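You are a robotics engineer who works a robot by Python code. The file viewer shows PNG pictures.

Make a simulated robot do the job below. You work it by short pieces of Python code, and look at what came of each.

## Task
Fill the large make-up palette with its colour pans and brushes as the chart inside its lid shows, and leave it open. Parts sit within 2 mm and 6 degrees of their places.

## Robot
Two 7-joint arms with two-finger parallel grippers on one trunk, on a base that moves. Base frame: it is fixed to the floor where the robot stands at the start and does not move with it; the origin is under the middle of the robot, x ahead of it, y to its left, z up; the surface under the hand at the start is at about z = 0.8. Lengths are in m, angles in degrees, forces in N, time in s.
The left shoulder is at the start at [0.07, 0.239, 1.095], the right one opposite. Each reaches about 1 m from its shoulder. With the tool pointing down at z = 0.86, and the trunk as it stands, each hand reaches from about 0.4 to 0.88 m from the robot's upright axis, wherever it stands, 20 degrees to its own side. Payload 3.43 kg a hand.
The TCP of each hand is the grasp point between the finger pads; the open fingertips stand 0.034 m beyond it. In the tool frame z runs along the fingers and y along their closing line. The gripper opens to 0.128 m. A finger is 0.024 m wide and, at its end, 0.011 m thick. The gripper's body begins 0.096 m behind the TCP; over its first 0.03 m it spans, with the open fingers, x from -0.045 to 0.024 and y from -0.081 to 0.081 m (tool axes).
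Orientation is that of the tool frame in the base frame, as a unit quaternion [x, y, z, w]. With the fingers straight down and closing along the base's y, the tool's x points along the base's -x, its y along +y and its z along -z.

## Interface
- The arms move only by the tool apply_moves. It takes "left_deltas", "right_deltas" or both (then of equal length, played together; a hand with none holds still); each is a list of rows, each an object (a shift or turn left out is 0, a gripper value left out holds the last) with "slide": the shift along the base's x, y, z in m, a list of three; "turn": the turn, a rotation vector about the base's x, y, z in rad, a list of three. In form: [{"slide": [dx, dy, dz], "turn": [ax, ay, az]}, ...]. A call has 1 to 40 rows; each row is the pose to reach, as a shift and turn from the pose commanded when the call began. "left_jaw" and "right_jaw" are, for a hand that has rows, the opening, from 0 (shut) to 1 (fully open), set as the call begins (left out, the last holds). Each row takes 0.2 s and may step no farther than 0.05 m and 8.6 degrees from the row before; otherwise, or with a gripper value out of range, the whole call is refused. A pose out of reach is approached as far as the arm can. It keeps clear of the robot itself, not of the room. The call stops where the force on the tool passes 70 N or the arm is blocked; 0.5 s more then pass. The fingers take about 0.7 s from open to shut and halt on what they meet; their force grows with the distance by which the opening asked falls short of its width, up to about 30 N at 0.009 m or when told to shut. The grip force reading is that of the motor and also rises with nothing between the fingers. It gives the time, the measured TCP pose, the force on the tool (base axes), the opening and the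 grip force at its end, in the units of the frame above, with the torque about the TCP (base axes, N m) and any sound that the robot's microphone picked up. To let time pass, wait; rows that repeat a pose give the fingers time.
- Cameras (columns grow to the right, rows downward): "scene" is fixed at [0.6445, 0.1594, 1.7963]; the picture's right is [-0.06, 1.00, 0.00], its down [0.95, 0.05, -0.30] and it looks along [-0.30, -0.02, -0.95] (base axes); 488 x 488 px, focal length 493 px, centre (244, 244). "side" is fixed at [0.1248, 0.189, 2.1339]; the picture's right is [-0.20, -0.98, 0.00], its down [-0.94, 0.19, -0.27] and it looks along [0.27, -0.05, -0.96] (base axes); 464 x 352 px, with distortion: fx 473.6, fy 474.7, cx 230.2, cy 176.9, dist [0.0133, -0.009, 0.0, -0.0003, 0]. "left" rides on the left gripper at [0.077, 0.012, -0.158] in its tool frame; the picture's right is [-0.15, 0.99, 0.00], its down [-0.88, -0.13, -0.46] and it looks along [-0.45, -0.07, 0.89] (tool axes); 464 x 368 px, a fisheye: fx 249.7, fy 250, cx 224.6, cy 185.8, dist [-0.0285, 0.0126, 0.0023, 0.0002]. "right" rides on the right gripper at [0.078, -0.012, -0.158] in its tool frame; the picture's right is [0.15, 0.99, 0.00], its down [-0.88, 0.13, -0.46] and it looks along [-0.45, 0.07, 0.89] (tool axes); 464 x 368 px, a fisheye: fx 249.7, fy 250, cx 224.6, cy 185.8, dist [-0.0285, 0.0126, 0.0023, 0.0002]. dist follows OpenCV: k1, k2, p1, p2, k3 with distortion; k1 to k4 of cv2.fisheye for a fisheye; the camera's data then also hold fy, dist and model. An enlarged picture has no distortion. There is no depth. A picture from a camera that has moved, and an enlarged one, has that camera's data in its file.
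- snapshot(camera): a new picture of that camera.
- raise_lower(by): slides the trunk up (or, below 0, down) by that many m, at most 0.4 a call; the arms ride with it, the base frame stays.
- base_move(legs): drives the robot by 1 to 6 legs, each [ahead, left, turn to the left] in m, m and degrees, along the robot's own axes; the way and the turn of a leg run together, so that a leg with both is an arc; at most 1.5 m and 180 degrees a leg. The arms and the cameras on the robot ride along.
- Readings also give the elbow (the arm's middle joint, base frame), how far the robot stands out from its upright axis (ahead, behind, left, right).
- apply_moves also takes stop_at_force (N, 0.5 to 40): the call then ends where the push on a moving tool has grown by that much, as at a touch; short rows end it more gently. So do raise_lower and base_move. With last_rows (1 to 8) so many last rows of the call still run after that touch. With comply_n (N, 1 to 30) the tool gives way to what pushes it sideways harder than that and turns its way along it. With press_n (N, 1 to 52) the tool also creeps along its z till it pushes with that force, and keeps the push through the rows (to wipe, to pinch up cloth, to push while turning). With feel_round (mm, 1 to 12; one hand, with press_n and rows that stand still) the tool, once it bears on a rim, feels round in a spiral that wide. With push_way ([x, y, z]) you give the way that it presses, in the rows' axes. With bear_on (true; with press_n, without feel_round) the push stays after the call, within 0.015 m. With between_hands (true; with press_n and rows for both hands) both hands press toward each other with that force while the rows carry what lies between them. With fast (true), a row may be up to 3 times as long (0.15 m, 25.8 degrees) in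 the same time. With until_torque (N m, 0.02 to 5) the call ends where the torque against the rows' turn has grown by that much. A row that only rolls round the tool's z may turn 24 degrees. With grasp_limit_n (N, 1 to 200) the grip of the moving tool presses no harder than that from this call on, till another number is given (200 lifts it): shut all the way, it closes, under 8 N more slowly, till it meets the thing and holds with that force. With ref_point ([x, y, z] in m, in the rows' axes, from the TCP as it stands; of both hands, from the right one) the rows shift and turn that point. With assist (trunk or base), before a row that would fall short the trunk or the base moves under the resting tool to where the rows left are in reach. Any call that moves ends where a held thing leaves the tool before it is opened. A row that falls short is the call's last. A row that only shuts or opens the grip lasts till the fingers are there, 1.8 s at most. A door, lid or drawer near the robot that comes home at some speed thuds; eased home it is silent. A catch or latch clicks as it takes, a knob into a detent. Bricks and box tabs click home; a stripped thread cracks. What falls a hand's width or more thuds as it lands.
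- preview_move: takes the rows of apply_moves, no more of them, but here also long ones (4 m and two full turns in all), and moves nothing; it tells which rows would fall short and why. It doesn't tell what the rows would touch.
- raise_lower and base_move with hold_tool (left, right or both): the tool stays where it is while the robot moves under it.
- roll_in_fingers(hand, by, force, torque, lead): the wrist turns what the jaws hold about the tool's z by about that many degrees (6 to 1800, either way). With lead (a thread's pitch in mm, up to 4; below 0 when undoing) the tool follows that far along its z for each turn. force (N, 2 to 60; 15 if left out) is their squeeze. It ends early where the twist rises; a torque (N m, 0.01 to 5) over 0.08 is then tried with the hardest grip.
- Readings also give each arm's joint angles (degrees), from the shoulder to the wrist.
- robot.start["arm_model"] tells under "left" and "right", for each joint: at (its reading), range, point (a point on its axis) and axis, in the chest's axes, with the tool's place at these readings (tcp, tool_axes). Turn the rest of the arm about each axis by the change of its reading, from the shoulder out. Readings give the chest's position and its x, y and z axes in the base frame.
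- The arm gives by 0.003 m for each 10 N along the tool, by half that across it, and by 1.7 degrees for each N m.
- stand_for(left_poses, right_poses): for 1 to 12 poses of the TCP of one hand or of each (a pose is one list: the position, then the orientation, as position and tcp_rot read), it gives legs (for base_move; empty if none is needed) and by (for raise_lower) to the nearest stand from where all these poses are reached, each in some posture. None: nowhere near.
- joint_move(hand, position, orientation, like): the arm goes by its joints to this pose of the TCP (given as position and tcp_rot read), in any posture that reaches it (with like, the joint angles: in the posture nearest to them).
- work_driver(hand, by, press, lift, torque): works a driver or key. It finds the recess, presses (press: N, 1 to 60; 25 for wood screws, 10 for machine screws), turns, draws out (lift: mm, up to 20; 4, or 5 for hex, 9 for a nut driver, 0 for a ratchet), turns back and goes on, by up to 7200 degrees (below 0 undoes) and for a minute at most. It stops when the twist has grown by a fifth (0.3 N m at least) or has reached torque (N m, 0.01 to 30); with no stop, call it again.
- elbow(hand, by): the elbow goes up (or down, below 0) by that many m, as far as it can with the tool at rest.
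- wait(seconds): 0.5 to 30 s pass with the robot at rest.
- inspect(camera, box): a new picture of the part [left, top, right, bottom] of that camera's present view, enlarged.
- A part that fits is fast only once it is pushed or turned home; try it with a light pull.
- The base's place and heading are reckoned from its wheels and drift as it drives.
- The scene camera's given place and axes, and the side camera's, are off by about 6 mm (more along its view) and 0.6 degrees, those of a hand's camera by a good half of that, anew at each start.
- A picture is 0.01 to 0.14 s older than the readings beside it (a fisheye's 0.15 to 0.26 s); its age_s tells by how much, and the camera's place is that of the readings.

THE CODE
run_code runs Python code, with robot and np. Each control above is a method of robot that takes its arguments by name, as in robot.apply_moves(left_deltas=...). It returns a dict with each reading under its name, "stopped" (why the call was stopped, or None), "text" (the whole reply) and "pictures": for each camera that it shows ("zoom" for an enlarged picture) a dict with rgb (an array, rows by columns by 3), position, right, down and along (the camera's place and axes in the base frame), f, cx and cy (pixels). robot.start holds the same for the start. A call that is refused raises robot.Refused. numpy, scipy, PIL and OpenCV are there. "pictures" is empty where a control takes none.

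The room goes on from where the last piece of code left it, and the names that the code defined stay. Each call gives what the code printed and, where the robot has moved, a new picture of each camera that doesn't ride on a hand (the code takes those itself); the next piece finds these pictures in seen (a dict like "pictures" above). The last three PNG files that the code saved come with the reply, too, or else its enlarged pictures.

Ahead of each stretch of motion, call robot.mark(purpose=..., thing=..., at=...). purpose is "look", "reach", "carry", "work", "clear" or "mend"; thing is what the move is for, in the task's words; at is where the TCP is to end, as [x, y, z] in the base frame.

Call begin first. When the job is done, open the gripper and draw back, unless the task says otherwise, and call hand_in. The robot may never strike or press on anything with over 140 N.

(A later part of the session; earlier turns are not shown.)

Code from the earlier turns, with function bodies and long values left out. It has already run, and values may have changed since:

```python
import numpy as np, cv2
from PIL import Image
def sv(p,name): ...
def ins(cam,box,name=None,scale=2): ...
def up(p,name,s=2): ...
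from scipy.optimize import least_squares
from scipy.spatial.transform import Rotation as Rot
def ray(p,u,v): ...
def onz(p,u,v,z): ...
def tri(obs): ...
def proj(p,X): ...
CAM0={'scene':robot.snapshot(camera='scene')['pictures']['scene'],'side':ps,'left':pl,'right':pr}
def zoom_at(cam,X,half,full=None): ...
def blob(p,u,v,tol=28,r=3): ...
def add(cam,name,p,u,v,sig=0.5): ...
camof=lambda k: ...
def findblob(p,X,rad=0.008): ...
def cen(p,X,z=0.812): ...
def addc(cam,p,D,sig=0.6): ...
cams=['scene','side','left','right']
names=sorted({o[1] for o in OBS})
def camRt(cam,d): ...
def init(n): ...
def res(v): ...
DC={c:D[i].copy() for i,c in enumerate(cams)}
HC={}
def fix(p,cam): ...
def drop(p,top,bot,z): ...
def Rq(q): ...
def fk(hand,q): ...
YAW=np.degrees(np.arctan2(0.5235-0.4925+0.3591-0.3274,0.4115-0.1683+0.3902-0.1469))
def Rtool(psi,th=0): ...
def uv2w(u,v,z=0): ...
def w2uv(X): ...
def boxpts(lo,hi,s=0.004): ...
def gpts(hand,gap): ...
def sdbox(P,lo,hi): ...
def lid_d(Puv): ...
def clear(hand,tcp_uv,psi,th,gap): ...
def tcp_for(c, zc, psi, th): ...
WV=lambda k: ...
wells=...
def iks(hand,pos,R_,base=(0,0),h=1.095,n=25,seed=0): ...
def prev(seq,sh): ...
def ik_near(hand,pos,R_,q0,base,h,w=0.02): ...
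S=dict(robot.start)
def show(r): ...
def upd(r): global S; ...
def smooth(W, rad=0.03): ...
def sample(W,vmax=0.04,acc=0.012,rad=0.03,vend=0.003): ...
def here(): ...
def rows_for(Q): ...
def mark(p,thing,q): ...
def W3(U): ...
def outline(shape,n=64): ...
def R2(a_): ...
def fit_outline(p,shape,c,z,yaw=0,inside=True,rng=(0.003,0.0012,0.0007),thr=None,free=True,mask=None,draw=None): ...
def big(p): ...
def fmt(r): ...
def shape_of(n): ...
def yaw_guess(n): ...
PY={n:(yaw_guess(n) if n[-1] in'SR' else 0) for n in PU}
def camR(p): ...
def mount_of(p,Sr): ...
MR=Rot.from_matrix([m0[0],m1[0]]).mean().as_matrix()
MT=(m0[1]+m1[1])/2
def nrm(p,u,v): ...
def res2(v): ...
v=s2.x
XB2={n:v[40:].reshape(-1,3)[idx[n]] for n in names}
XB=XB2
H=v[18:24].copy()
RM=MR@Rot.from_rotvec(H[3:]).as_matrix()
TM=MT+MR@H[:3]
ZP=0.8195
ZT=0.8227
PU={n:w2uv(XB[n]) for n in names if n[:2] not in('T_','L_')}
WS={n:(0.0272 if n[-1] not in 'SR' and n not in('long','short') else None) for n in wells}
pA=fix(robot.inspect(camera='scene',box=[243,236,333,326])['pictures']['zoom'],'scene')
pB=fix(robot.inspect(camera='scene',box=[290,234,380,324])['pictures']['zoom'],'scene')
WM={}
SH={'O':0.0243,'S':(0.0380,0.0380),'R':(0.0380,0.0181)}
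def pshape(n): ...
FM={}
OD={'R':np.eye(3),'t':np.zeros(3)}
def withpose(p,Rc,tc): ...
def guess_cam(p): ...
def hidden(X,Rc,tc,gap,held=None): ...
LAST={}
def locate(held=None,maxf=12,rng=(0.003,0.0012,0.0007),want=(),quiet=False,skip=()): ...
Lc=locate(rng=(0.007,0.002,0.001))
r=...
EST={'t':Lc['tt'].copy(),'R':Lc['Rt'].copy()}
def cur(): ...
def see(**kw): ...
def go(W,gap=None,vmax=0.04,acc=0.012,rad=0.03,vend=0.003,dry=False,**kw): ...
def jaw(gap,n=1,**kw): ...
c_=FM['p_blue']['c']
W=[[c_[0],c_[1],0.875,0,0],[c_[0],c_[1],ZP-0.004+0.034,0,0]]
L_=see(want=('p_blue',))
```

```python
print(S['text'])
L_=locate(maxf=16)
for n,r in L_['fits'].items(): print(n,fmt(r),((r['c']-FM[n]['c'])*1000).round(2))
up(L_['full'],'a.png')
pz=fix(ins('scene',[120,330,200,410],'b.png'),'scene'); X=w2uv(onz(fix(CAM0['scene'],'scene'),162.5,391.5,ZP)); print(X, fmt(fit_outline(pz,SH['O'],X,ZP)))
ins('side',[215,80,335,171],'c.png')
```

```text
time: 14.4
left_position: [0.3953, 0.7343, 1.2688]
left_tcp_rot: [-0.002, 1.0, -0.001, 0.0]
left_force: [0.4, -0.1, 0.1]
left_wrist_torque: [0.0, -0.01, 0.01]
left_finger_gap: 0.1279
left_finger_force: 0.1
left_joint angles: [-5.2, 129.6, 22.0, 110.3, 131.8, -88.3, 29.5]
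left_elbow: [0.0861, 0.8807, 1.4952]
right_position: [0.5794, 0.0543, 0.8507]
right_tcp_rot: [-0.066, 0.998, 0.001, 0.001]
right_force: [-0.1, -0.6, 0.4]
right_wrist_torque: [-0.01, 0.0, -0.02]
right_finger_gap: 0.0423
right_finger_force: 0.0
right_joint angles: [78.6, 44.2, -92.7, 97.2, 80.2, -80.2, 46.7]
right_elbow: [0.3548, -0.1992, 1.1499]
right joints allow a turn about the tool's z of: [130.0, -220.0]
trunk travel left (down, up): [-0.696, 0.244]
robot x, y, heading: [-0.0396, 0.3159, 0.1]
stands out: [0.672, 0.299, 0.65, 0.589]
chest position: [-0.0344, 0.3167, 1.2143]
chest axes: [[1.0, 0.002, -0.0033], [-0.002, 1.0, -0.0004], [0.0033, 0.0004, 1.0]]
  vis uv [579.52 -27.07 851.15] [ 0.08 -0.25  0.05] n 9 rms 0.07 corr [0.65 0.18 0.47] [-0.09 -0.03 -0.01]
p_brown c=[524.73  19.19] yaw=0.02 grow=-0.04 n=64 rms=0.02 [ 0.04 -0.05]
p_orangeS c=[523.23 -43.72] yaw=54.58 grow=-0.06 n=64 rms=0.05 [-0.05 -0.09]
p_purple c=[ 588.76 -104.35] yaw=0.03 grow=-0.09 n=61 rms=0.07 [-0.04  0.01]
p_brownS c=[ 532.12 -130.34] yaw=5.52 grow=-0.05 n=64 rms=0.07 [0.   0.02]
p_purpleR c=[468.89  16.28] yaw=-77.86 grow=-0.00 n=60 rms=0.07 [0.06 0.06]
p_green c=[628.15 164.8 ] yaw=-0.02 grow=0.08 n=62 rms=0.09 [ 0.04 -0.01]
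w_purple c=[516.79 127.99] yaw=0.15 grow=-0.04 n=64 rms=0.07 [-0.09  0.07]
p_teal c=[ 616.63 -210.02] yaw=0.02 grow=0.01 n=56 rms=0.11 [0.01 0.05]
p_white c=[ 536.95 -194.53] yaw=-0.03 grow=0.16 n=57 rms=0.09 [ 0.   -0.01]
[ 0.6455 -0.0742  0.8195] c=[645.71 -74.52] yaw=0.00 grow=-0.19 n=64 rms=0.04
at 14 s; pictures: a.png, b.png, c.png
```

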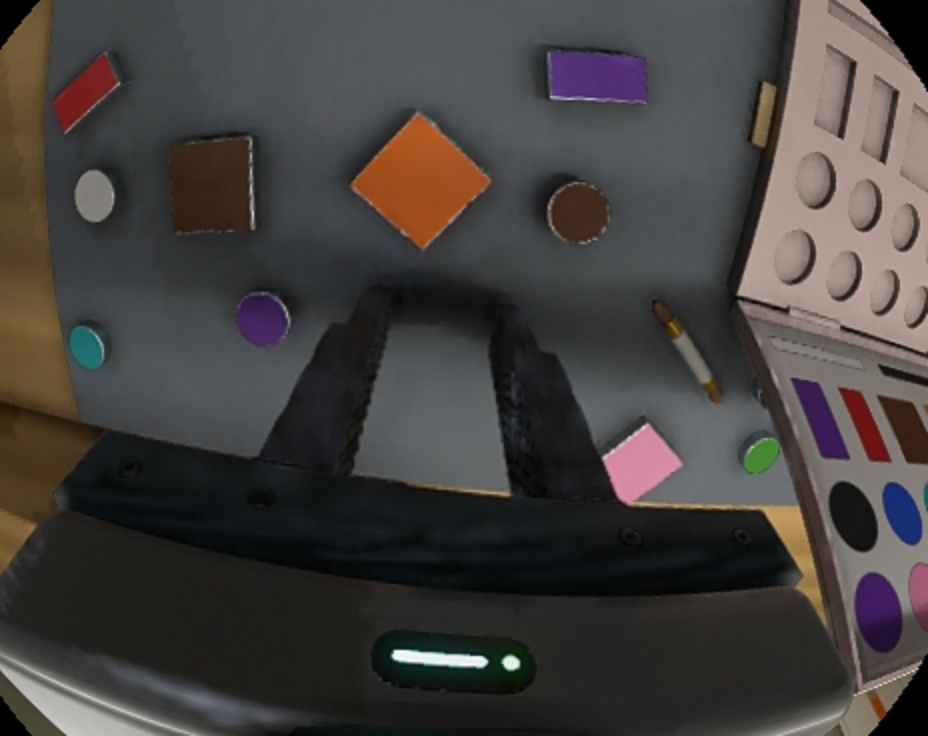

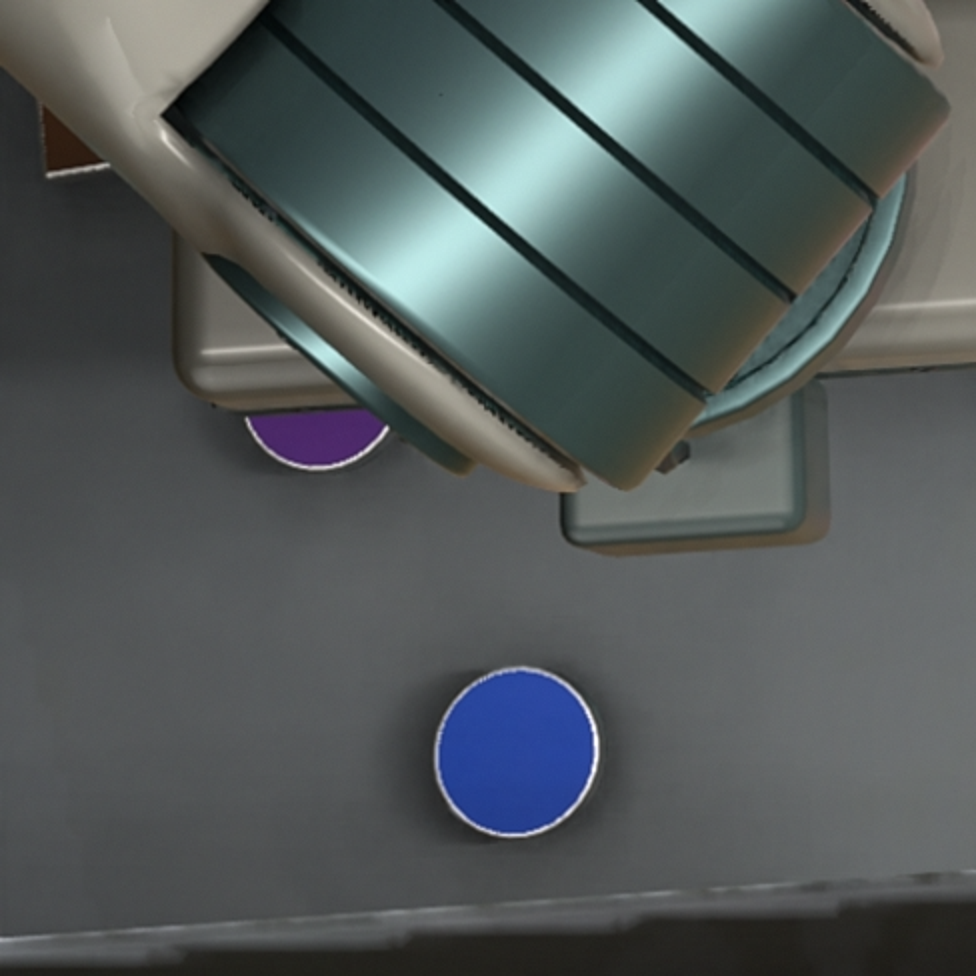

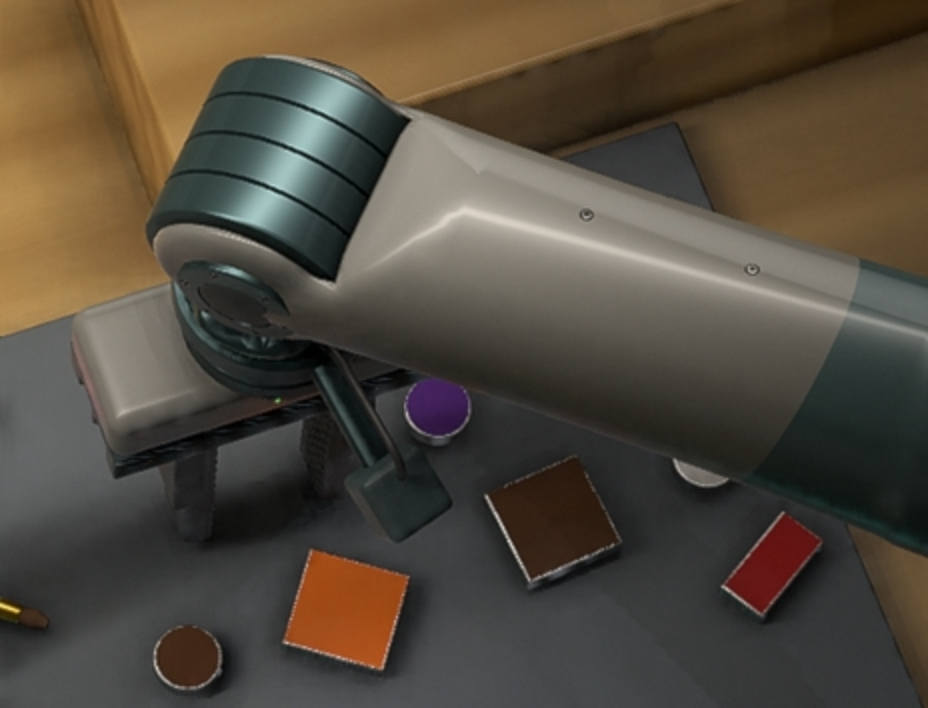

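```python
FM['p_blue']['c']=np.array([0.64571,-0.07452]); FM['p_blue']['loose']=True
c_=FM['p_blue']['c']; h=here()
W=[[h[0],h[1],0.882,0,0],[c_[0],c_[1],0.882,0,0],[c_[0],c_[1],0.864,0,0]]
mark('mend','blue round pan',W[-1]); go(W,vmax=0.025,acc=0.01,vend=0.002,rad=0.018)
L_=see(want=('p_blue',)); print(fmt(L_['fits'].get('p_blue')))
ins('right',[185,125,265,205],'a.png')
```

```text
t=16.5 stop: None pos [0.653  0.0147 0.8619] uv [649.5 -68.9 861.9] psi,th,roll [0.11 0.34 0.02] F [-0.3, -0.1, 0.5] gap 0.0423 0.1 
   q [80.6, 40.3, -91.6, 79.5, 84.4, -81.1, 32.4] elb [0.3761, -0.1749, 1.1569] chest [-0.0348, 0.3162, 1.2149] []
  vis uv [647.91 -75.63 864.1 ] [0.12 0.31 0.07] n 5 rms 0.05 corr [ 0.53 -1.35 -0.12] [-0.01  0.03  0.11]
  err vs expected (uv mm) [ 2.2  -1.11  0.1 ] [0.03 0.32 0.12]
c=[645.71 -74.6 ] yaw=0.01 grow=0.03 n=64 rms=0.03
at 16 s; pictures: scene, side, a.png
```

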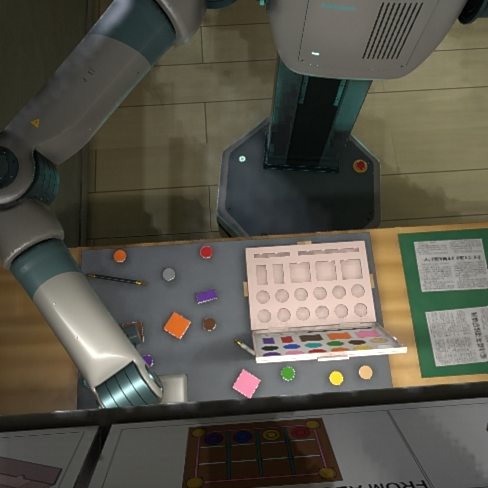

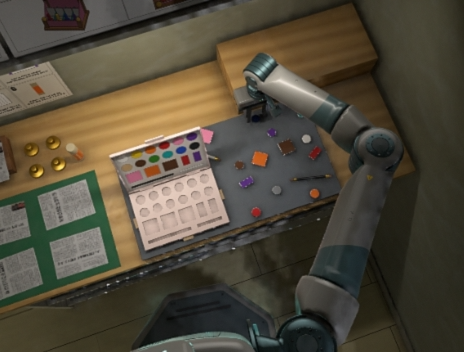

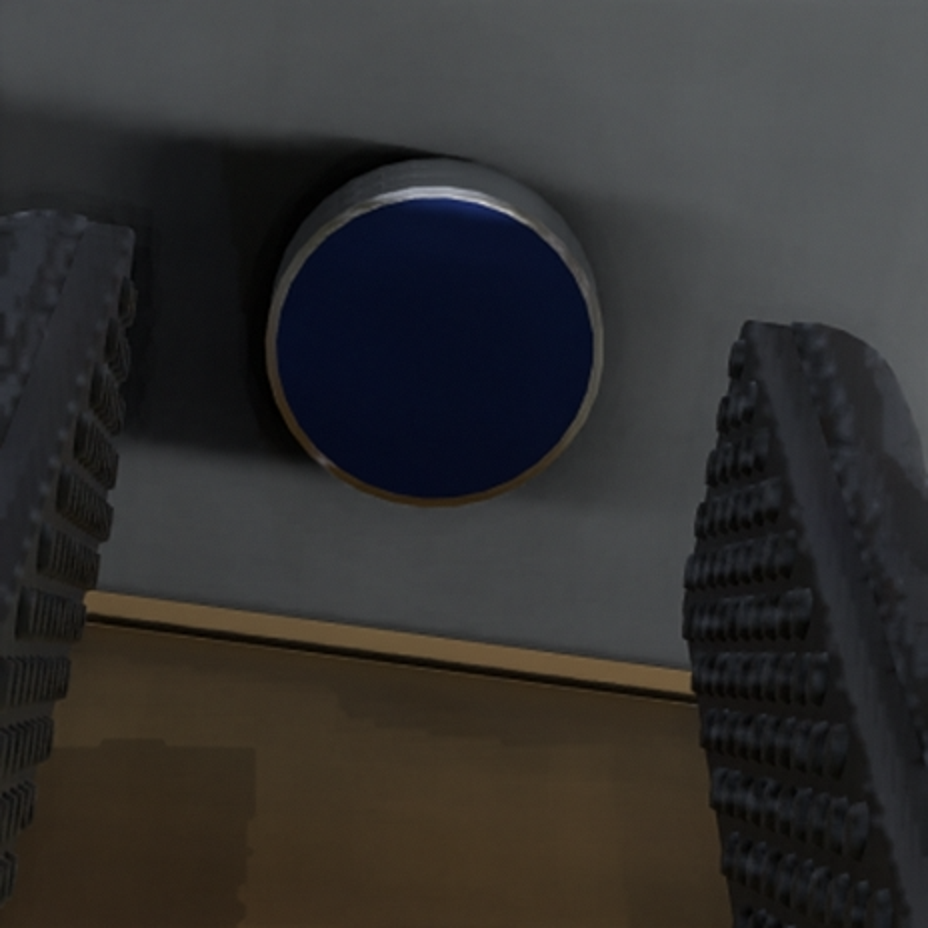

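```python
def nudge(d,n=None,gap=None,via=None,**kw):
    # pure shift by d (uv frame), eased; via: optional first leg
    d=np.array(d,float); pts=[np.zeros(3)]+([np.array(via,float)] if via is not None else [])+[d]
    Q=sample([list(p_)+[0,0] for p_ in pts],vmax=kw.pop('vmax',0.008),acc=kw.pop('acc',0.004),rad=0.003,vend=kw.pop('vend',0.001))
    rows=[{'slide':[float(x) for x in uv2w(*q[:3])]} for q in Q]
    if gap is not None: kw['right_jaw']=float(gap/0.128)
    tb=np.array(S['right_position']); r=upd(robot.apply_moves(right_deltas=rows,**kw))
    EST['t']=EST['t']+(uv2w(*d) if r['stopped'] is None else np.array(r['right_position'])-tb)
    return r
def tip(): return w2uv(EST['t']+EST['R']@[0,0,0.034])
c_=L_['fits']['p_blue']['c']; d=np.r_[c_,ZP-0.004]-tip(); print(d*1000)
mark('reach','blue round pan',here()[:3]+d); nudge(d)
L_=see(want=('p_blue',)); print(fmt(L_['fits'].get('p_blue')),tip()*1000)
ins('right',[185,125,265,205],'a.png')
```

```text
[ -2.0154   0.9977 -14.5999]
t=17.9 stop: None pos [0.6514 0.0172 0.8479] uv [648.3 -66.2 847.9] psi,th,roll [0.11 0.34 0.02] F [-0.9, 0.4, -0.8] gap 0.0423 0.1 
   q [79.3, 40.1, -91.8, 79.4, 83.6, -80.0, 32.6] elb [0.377, -0.1721, 1.1505] chest [-0.0347, 0.3162, 1.2149] []
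  vis uv [645.89 -73.47 849.73] [0.09 0.39 0.11] n 4 rms 0.03 corr [-0.01 -0.24  0.26] [-0.02 -0.01 -0.02]
  err vs expected (uv mm) [-0.01  1.16  0.23] [ 0.03  0.08 -0.03]
c=[645.68 -74.7 ] yaw=0.01 grow=0.01 n=64 rms=0.05 [645.6592 -73.4103 815.7309]
at 18 s; pictures: scene, side, a.png
```

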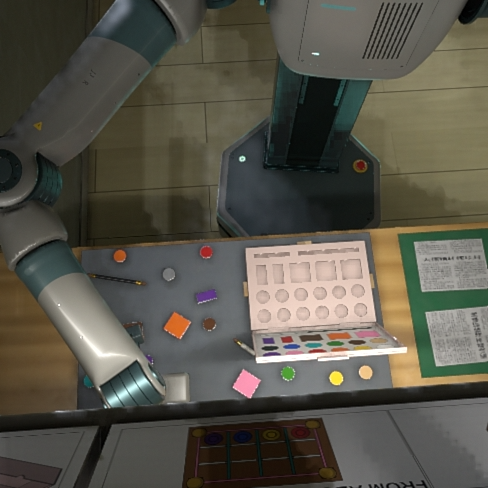

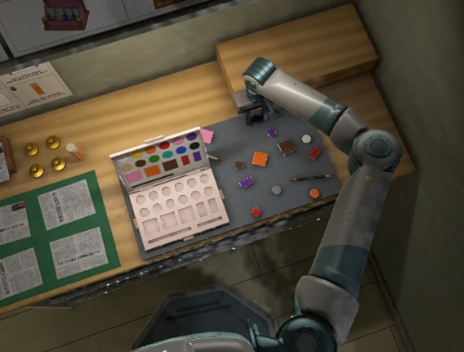

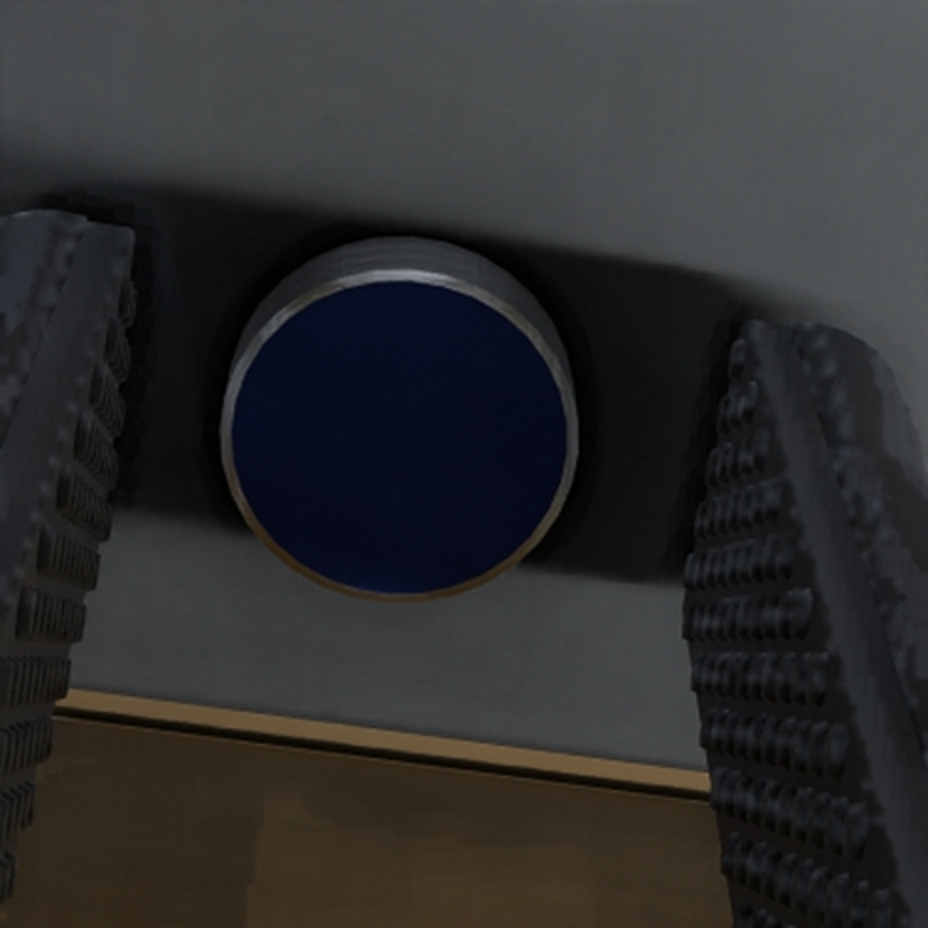

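```python
r=jaw(0.0,grasp_limit_n=10)
L_=see(want=('p_blue',),held=(-0.013,0.013)); print(fmt(L_['fits'].get('p_blue')),tip()*1000)
ins('right',[185,125,265,205],'a.png')
```

```text
t=19.4 stop: None pos [0.6513 0.0173 0.848 ] uv [648.2 -66.1 848. ] psi,th,roll [ 0.11  0.24 -0.1 ] F [0.3, 0.1, -0.1] gap 0.0249 8.1 
   q [79.3, 40.2, -91.7, 79.6, 83.4, -80.0, 32.8] elb [0.3743, -0.1731, 1.1475] chest [-0.0347, 0.3163, 1.2149] []
  vis uv [645.13 -73.61 848.57] [0.08 0.3  0.01] n 4 rms 0.03 corr [-0.61 -0.42 -1.02] [-0.02 -0.   -0.04]
  err vs expected (uv mm) [-0.76 -0.14 -1.16] [-0.08 -0.09 -0.  ]
None [644.9451 -73.6063 814.5682]
at 19 s; pictures: scene, side, a.png
```

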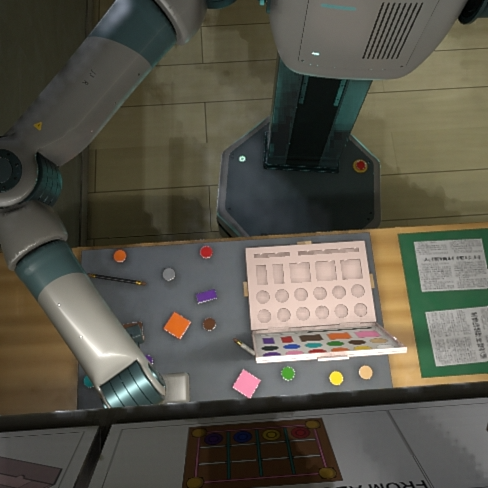

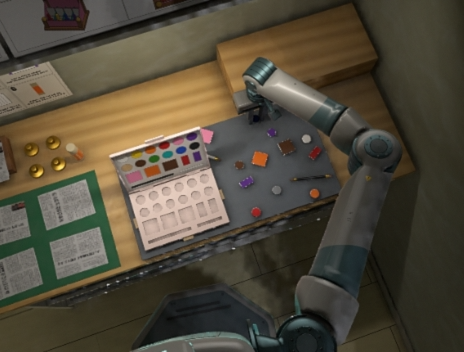

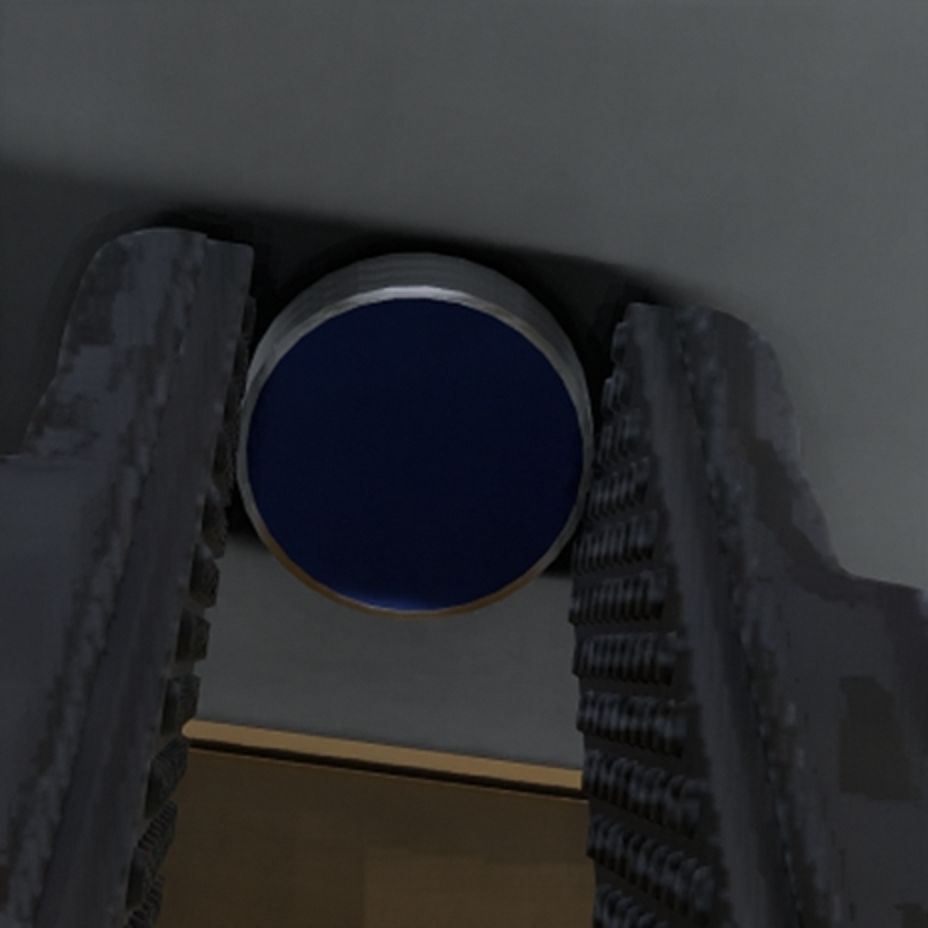

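```python
HELD={}
def held_pic(box=(180,125,270,215)):
    p=robot.inspect(camera='right',box=list(box))['pictures']['zoom']; Rc=EST['R']@RM; tc=EST['t']+EST['R']@TM
    return withpose(p,Rc,tc)
def grasp_fit(n,c,yaw=0):
    q=held_pic(); r=fit_outline(q,pshape(n),c,ZP,yaw); X=W3(np.r_[r['c'],ZP])[0]
    HELD.update(n=n,T=EST['R'].T@(X-EST['t']),dyaw=r['yaw']-here()[3],grow=r['grow']); print('  held',fmt(r),'tool',(HELD['T']*1000).round(2),'dyaw %.2f'%HELD['dyaw']); FM.pop('p_'+n,None); return r
def held_fit(save=None):
    q=held_pic(); X=w2uv(EST['t']+EST['R']@HELD['T']); im=big(q)
    r=fit_outline(q,pshape(HELD['n']),X,X[2],here()[3]+HELD['dyaw'],rng=(0.002,0.001,0.0007),draw=im)
    if save: Image.fromarray(im).save(save)
    print('  held',fmt(r),'shift in hand',((r['c']-X[:2])*1000).round(2),'bottom over tray %.2f'%((X[2]-0.008-ZT)*1000)); return r
def lid_check(Q,gap):
    m=[9,9]
    for a_,b_ in zip(Q[:-1],Q[1:]):
        for s in(0.5,1):
            q=a_+(b_-a_)*s; f,b=clear('right',q[:3]-[0.0007,0.0005,0.0005],q[3],q[4],gap); m=[min(m[0],f),min(m[1],b)]
    return np.round(np.array(m)*1000,1)
def go(W,gap=None,vmax=0.04,acc=0.012,rad=0.03,vend=0.003,dry=False,hold=0,**kw):
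    h=here(); Q=sample([h]+[list(w) for w in W],vmax,acc,rad,vend); rows=rows_for(Q); rows+=[rows[-1]]*hold
    cl=lid_check(np.vstack([h,Q]),round(max(gap or 0,S['right_finger_gap']),3)); print('  rows',len(rows),'lid clearance',cl)
    if dry: return Q,robot.preview_move(right_deltas=rows)['text']
    assert cl[0]>3 and cl[1]>6
    if gap is not None: kw['right_jaw']=float(gap/0.128)
    t_before=np.array(S['right_position']); r=upd(robot.apply_moves(right_deltas=rows,**kw))
    if r['stopped'] is None: EST['t'],EST['R']=uv2w(*Q[-1][:3]),Rtool(Q[-1][3]+YAW,Q[-1][4])
    else: EST['t'],EST['R']=EST['t']+np.array(r['right_position'])-t_before,Rq(r['right_tcp_rot'])
    return r
def over(wn,psi,th,h):
    # TCP pose that puts the held part's bottom h above the tray over its well
    R_=Rtool(psi,th); t=np.r_[WM[wn],ZT+h+0.008]-R_@HELD['T']; return list(t)+[psi,th]
grasp_fit('blue',tip()[:2])
h=here(); e=over('blue',0,0,0.004)
W=[[h[0],h[1],0.888,0,0],[0.49,0.02,0.892,0,0],[e[0],e[1],0.885,0,0],e]
mark('carry','blue round pan',e); go(W,rad=0.025,vend=0.002)
L_=see(held=(-0.013,0.013)); r=held_fit('a.png'); print('to well',((WM['blue']-r['c'])*1000).round(2))
```

```text
held c=[645.55 -73.72] yaw=-0.02 grow=-0.00 n=64 rms=0.04 tool [-0.58 -0.12 29.07] dyaw -0.11
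  rows 14 lid clearance [52.2 61.4]
t=22.7 stop: None pos [0.4547 0.2308 0.8633] uv [480.5 170.8 863.3] psi,th,roll [ 0.11 -0.24  0.21] F [0.1, -0.2, -0.8] gap 0.0248 7.5 
   q [78.1, 29.7, -94.4, 117.6, 75.8, -85.4, 81.5] elb [0.4128, -0.102, 1.1338] chest [-0.0348, 0.3168, 1.2151] []
  vis uv [477.91 166.04 864.41] [ 0.01 -0.09 -0.1 ] n 12 rms 0.07 corr [0.99 3.27 1.41] [-0.33  0.05 -0.17]
  err vs expected (uv mm) [-0.2   0.03  0.65] [-0.08 -0.1   0.01]
  held c=[478.57 165.85] yaw=-0.11 grow=-0.01 n=64 rms=0.03 shift in hand [ 0.03 -0.02] bottom over tray 4.65
to well [0.13 0.04]
at 23 s; pictures: scene, side, a.png
```

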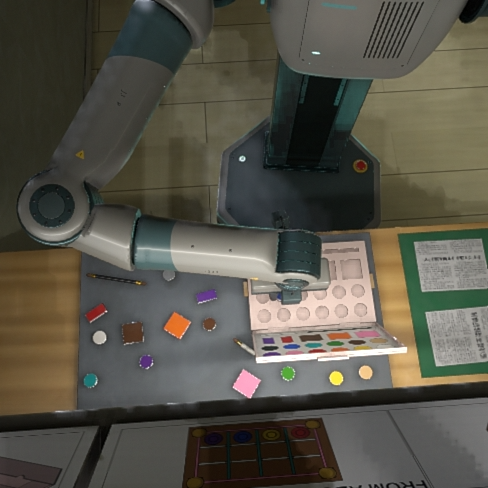

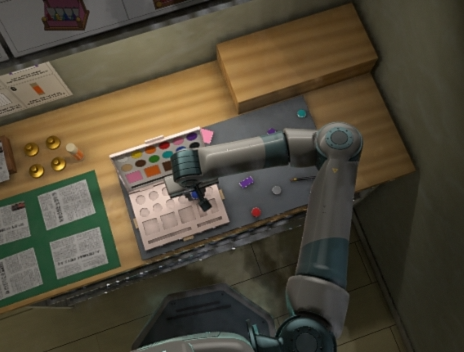

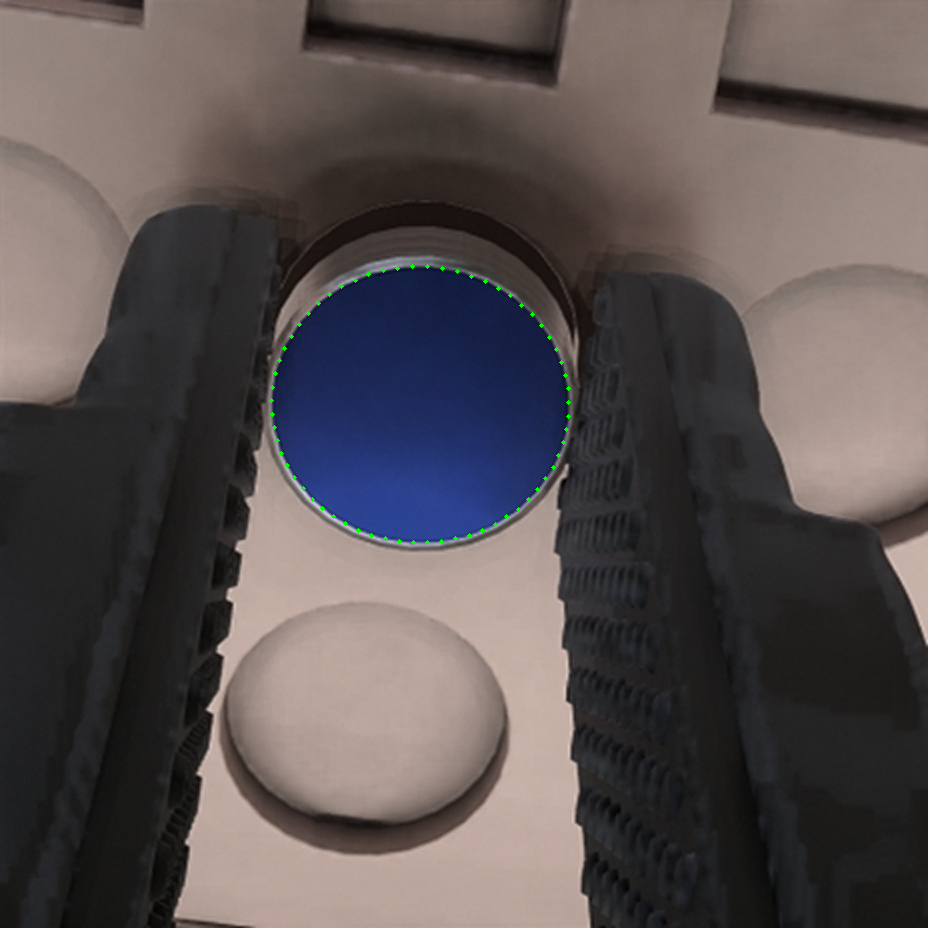

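```python
d=np.r_[WM['blue']-r['c'],-0.0075]
mark('carry','blue round pan',here()[:3]+d); nudge(d,vmax=0.002,acc=0.002,vend=0.0008,stop_at_force=2.5)
L_=see(held=(-0.013,0.013)); r=held_fit('a.png'); print('to well',((WM['blue']-r['c'])*1000).round(2),'tip over tray',(tip()[2]-ZT)*1000)
```

```text
t=24.2 stop: stopped in row 5 (right hand): the force on the tool changed by as much as was asked; the commanded pose now lies on the row's line, as far along as the tool got pos [0.4542 0.2319 0.86  ] uv [480.1 171.9 860. ] psi,th,roll [ 0.11 -0.24  0.21] F [0.3, -0.5, -0.4] gap 0.0248 8.3 
   q [77.8, 29.5, -94.4, 117.3, 75.4, -85.3, 81.5] elb [0.4085, -0.1044, 1.1297] chest [-0.0346, 0.3168, 1.2151] []
  vis uv [477.67 167.3  860.4 ] [ 0.01 -0.19  0.28] n 12 rms 0.06 corr [ 0.33  0.07 -0.92] [-0.06 -0.06 -0.11]
  err vs expected (uv mm) [ 0.11  0.11 -0.71] [ 0.39 -0.06  0.01]
  held c=[478.43 167.31] yaw=-0.09 grow=-0.00 n=64 rms=0.03 shift in hand [ 0.08 -0.02] bottom over tray 0.64
to well [ 0.26 -1.41] tip over tray 3.7017420933779244
at 24 s; pictures: scene, side, a.png
```

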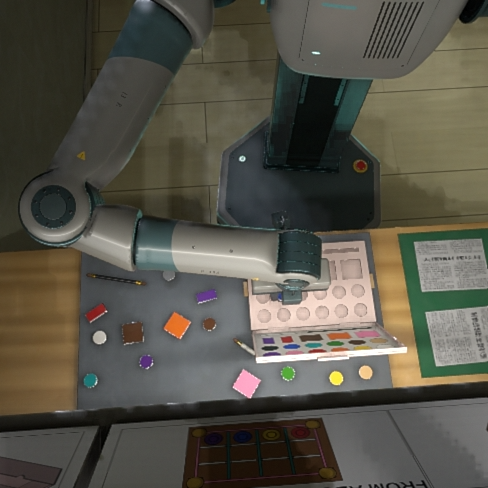

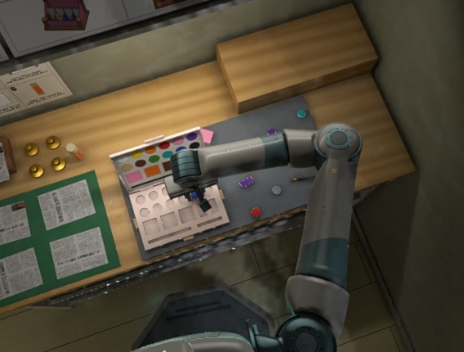

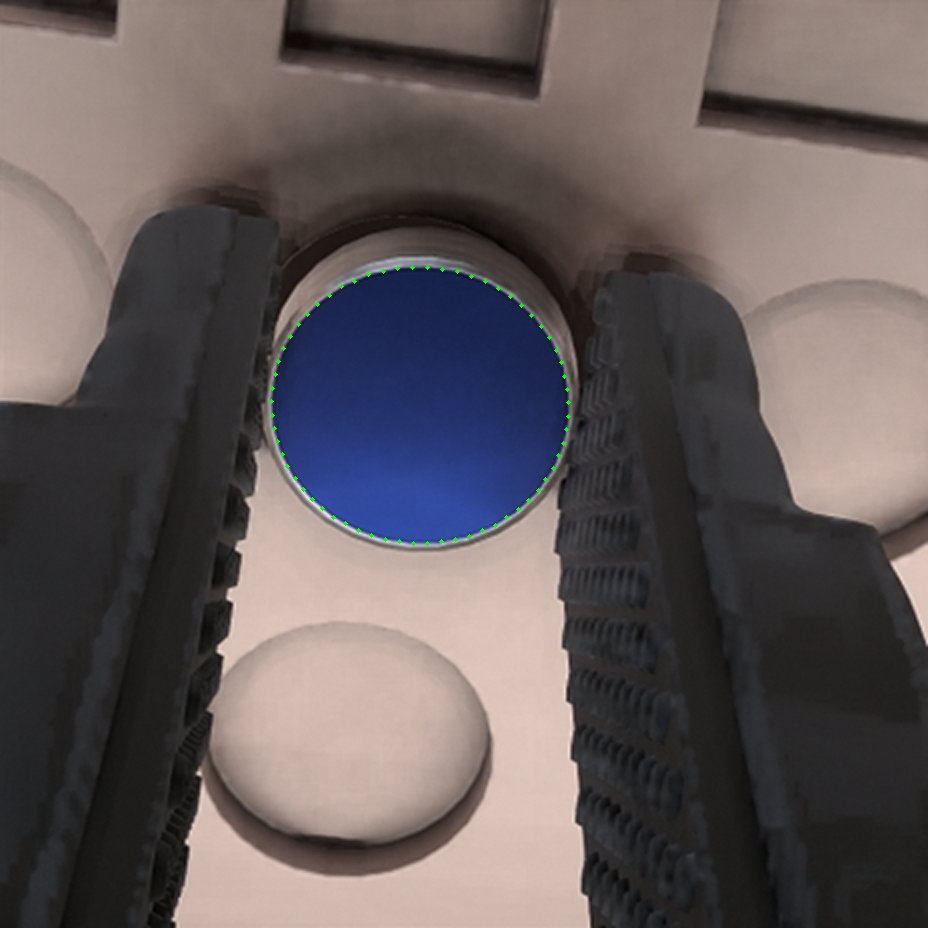

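```python
def rowsmove(ds,gap=None,**kw):
    rows=[{'slide':[float(x) for x in uv2w(*q)]} for q in ds]
    if gap is not None: kw['right_jaw']=float(gap/0.128)
    tb=np.array(S['right_position']); r=upd(robot.apply_moves(right_deltas=rows,**kw))
    EST['t']=EST['t']+(uv2w(*ds[-1]) if r['stopped'] is None else np.array(r['right_position'])-tb); return r
d=np.r_[WM['blue']-r['c'],0]
mark('carry','blue round pan',here()[:3]+d); rowsmove([d*0.6,d])
L_=see(held=(-0.013,0.013)); r=held_fit(); print('to well',((WM['blue']-r['c'])*1000).round(2),'tip over tray',(tip()[2]-ZT)*1000)
```

```text
t=25.4 stop: None pos [0.4554 0.2304 0.8597] uv [481.1 170.3 859.7] psi,th,roll [ 0.11 -0.24  0.21] F [-0.7, 0.0, 0.6] gap 0.0248 8.2 
   q [77.6, 29.7, -94.5, 117.2, 75.2, -85.1, 81.2] elb [0.4089, -0.1084, 1.1321] chest [-0.0348, 0.3168, 1.2151] []
  vis uv [478.37 165.64 859.02] [ 0.01 -0.12  0.22] n 12 rms 0.07 corr [ 0.85 -0.32  1.47] [-0.01 -0.08 -0.06]
  err vs expected (uv mm) [ 0.44 -0.25 -1.38] [-0.07  0.06 -0.01]
  held c=[479.1  165.62] yaw=-0.07 grow=-0.01 n=64 rms=0.03 shift in hand [ 0.08 -0.01] bottom over tray -0.74
to well [-0.4   0.27] tip over tray 2.3199542562536424
at 25 s; pictures: scene, side, 163_zoom.png, 164_zoom.png, 165_zoom.png
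```

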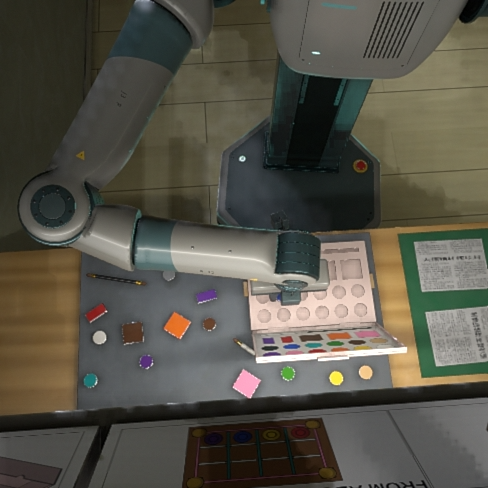

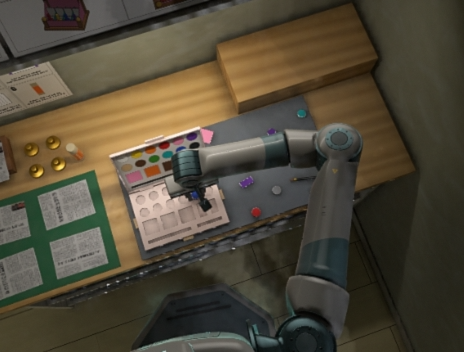

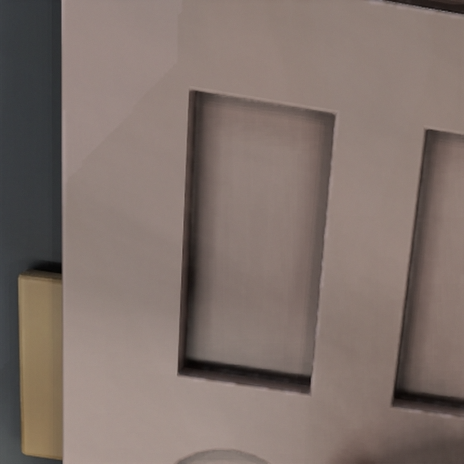

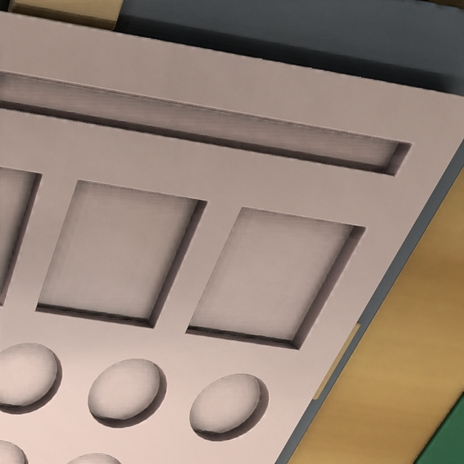

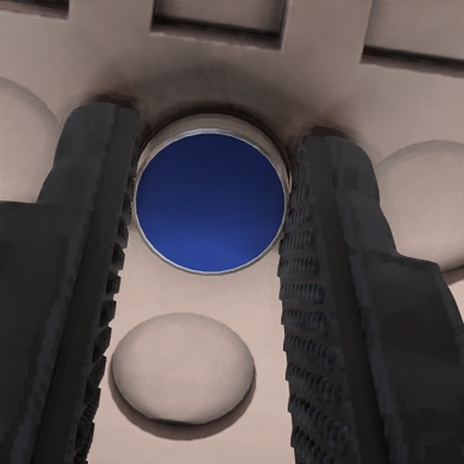

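```python
d=np.r_[0.5*(WM['blue']-r['c']),-0.0025]
mark('carry','blue round pan',here()[:3]+d); rowsmove([d*0.35,d*0.7,d],stop_at_force=3)
L_=see(held=(-0.013,0.013)); r=held_fit('a.png'); print('to well',((WM['blue']-r['c'])*1000).round(2),'tip over tray',(tip()[2]-ZT)*1000)
```

```text
t=26.4 stop: None pos [0.456  0.2307 0.8561] uv [481.7 170.5 856.1] psi,th,roll [ 0.11 -0.24  0.21] F [0.2, 0.0, 0.4] gap 0.0248 7.9 
   q [77.4, 29.6, -94.6, 117.1, 75.0, -85.1, 81.2] elb [0.4089, -0.1076, 1.1268] chest [-0.0347, 0.3168, 1.2151] []
  vis uv [478.02 165.28 857.42] [ 0.02 -0.17  0.28] n 12 rms 0.05 corr [-0.51  0.24 -1.45] [-0.04 -0.04 -0.05]
  err vs expected (uv mm) [-0.16 -0.5   0.9 ] [ 0.06 -0.05  0.01]
  held c=[478.77 165.29] yaw=-0.13 grow=-0.00 n=64 rms=0.03 shift in hand [ 0.09 -0.01] bottom over tray -2.35
to well [-0.07  0.6 ] tip over tray 0.7185554830493324
at 26 s; pictures: scene, side, a.png
```

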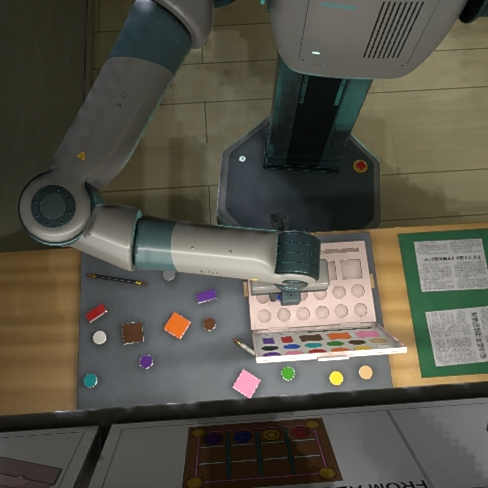

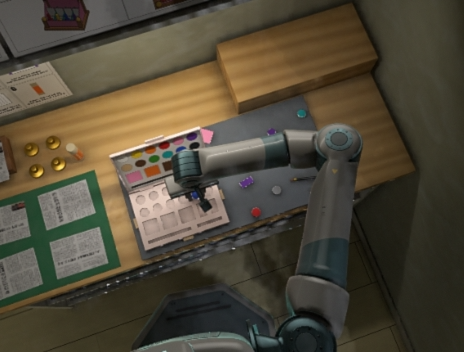

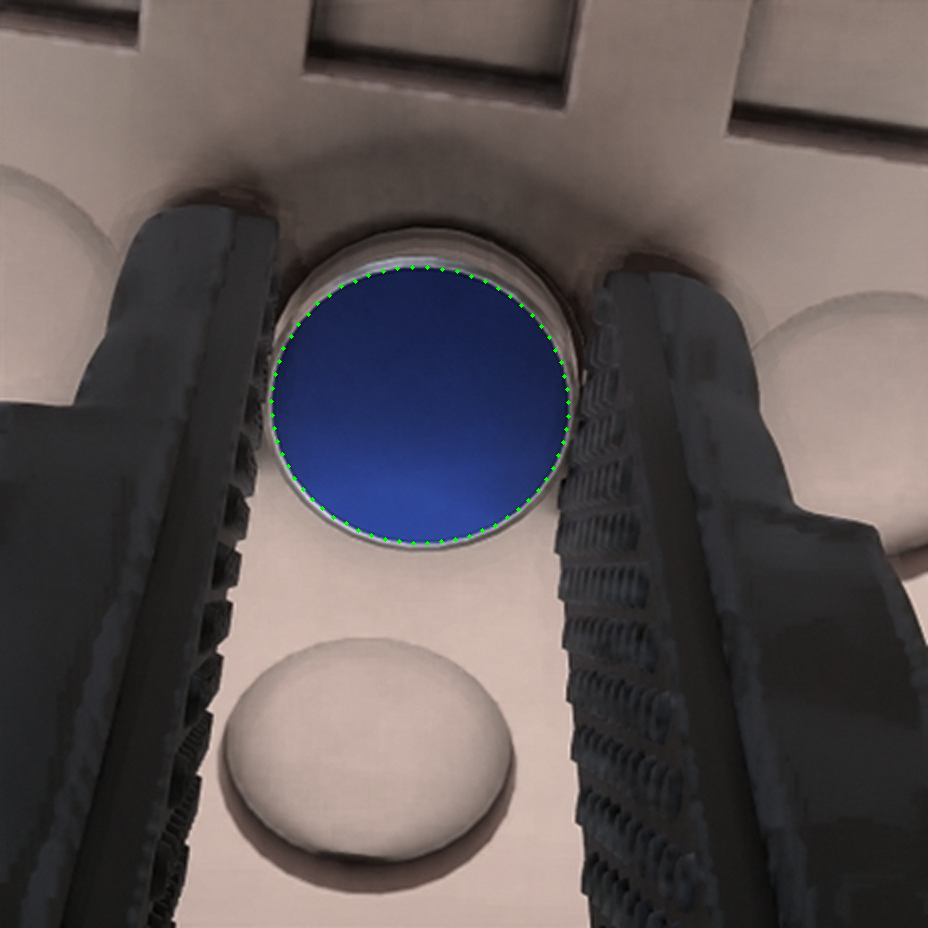

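```python
mark('clear','blue round pan',here()); jaw(0.029)
L_=see(held=(-0.013,0.013)); q=held_pic(); up(q,'a.png')
for z in(0.8245,0.8257,0.827): print(z,fmt(fit_outline(q,SH['O'],WM['blue'],z)))
print(WM['blue']*1000,tip()*1000)
```

```text
t=27.0 stop: None pos [0.456  0.2305 0.8556] uv [481.7 170.3 855.6] psi,th,roll [ 0.11 -0.12  0.11] F [-0.5, 0.9, 0.7] gap 0.0292 0.1 
   q [77.4, 29.6, -94.6, 117.1, 75.0, -85.1, 81.2] elb [0.4089, -0.1076, 1.1268] chest [-0.0347, 0.3168, 1.2151] []
  vis uv [478.04 165.72 856.24] [ 0.01 -0.07  0.17] n 12 rms 0.06 corr [-0.14  0.9  -1.44] [-0.08 -0.02 -0.07]
  err vs expected (uv mm) [ 0.03  0.44 -1.17] [-0.12  0.09 -0.01]
0.8245 c=[479.46 166.32] yaw=0.01 grow=0.10 n=64 rms=0.02
0.8257 c=[478.97 166.26] yaw=0.00 grow=0.02 n=64 rms=0.02
0.827 c=[478.44 166.19] yaw=0.00 grow=-0.06 n=64 rms=0.02
[478.6949 165.894 ] [478.0846 165.8227 822.2445]
at 27 s; pictures: scene, side, a.png
```

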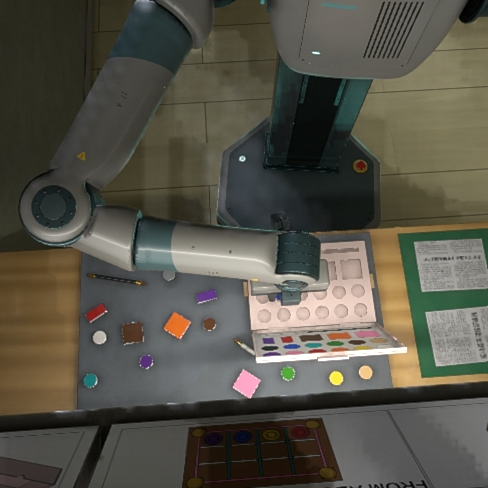

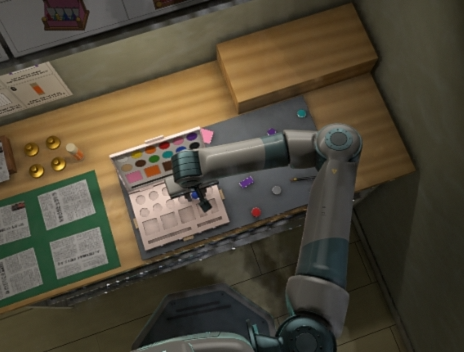

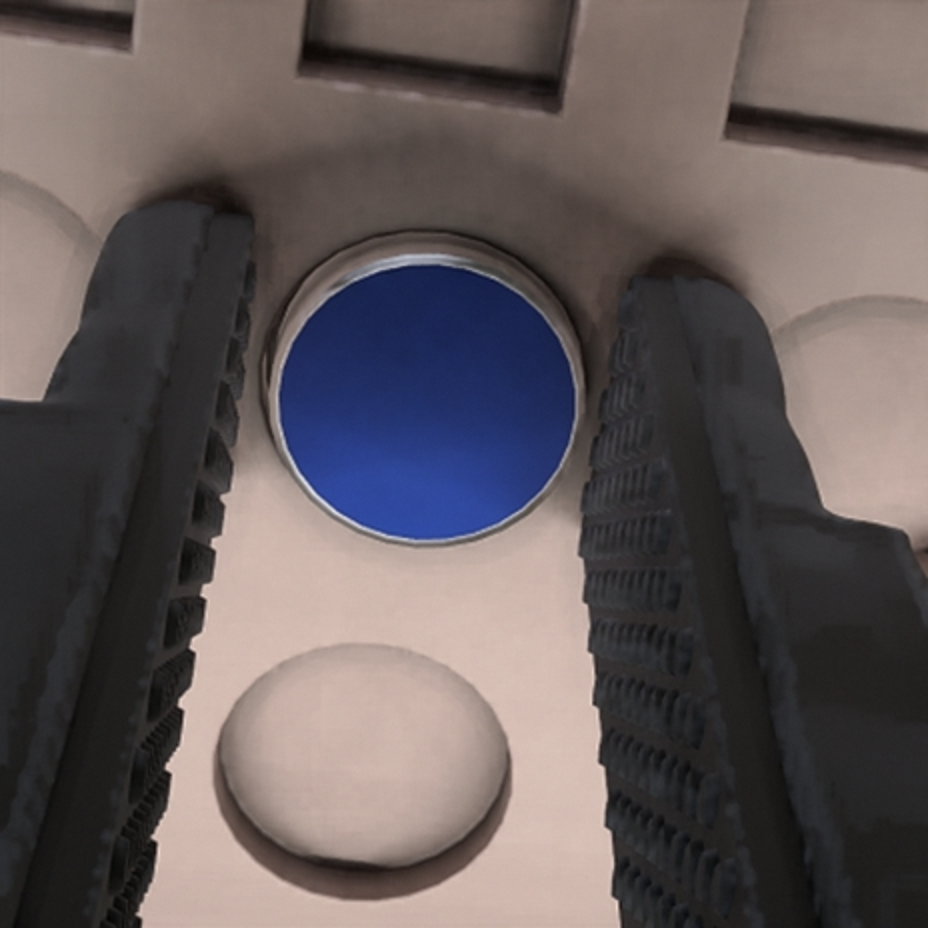

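```python
ZS=0.8259
def seated(n,yaw=0.13):
    q=held_pic((170,90,280,200)); r=fit_outline(q,pshape(n),WM[n],ZS,yaw,rng=(0.002,0.001,0.0007))
    print('  seated',n,fmt(r),'off',None if r is None else ((r['c']-WM[n])*1000).round(2))
    FM.pop('w_'+n,None)
    if r is not None and r['n']>45: FM['s_'+n]=dict(shape=pshape(n),c=r['c'].copy(),z=ZS,yaw=r['yaw'] if n[-1] in'SR' else 0,inside=True)
    return q,r
def lift(n,hgt=0.016):
    e=here(); e[2]+=hgt; mark('clear',n,e); rowsmove([[0,0,hgt*s] for s in(0.12,0.45,0.85,1)])
def scene_check(n):
    f=FM['p_'+n]; p=fix(zoom_at('scene',W3(np.r_[f['c'],ZP])[0],41),'scene'); r=fit_outline(p,f['shape'],f['c'],ZP,f['yaw'])
    print('  scene',n,None if r is None else (((r['c']-f['c'])*1000).round(2),r['n']))
def grasp_pose(c,psi,th=0,depth=0.0035): return list(tcp_for(np.array(c),ZP-depth,psi,th))+[psi,th]
seated('blue'); lift('blue round pan'); scene_check('brownS')
f=FM['p_brownS']; e=grasp_pose(f['c'],f['yaw']); h=here()
W=[[h[0],h[1]-0.01,0.892,0,0],[0.49,0.0,0.897,2,0],[e[0],e[1],0.892,e[3],0],e]
mark('reach','brown square pan',e); go(W,gap=0.054,rad=0.028,vend=0.0008)
L_=see(want=('p_brownS',)); q=held_pic(); up(q,'a.png'); print(fmt(fit_outline(q,pshape('brownS'),f['c'],ZP,f['yaw'])),tip()*1000)
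```

```text
seated blue c=[478.89 166.24] yaw=0.12 grow=-0.01 n=64 rms=0.03 off [0.2  0.35]
t=28.2 stop: None pos [0.4536 0.2313 0.8726] uv [479.4 171.4 872.6] psi,th,roll [ 0.11 -0.13  0.22] F [-0.6, 0.2, -0.3] gap 0.0292 0.0 
   q [78.6, 29.7, -93.6, 117.9, 76.7, -86.2, 81.6] elb [0.4128, -0.1069, 1.1374] chest [-0.0348, 0.3168, 1.2151] []
  scene brownS (array([0.03, 0.19]), 64)
  rows 13 lid clearance [55.  74.6]
t=31.9 stop: None pos [ 0.5448 -0.0562  0.8508] uv [ 533.1 -125.4  850.8] psi,th,roll [ 5.29 -0.09 -0.24] F [-0.7, 0.6, 1.2] gap 0.0542 0.1 
   q [77.7, 57.2, -92.8, 100.9, 80.5, -78.2, 32.3] elb [0.2866, -0.2653, 1.1605] chest [-0.0351, 0.3155, 1.2184] []
  vis uv [ 530.3  -131.9   850.19] [ 5.33 -0.11 -0.22] n 8 rms 0.09 corr [-1.06 -1.84 -0.75] [ 0.01 -0.03  0.02]
  err vs expected (uv mm) [-1.82 -1.54  0.19] [-0.19 -0.16 -0.19]
c=[ 532.07 -130.36] yaw=5.59 grow=-0.03 n=64 rms=0.03 [ 530.374  -132.0228  816.1882]
at 32 s; pictures: scene, side, a.png
```

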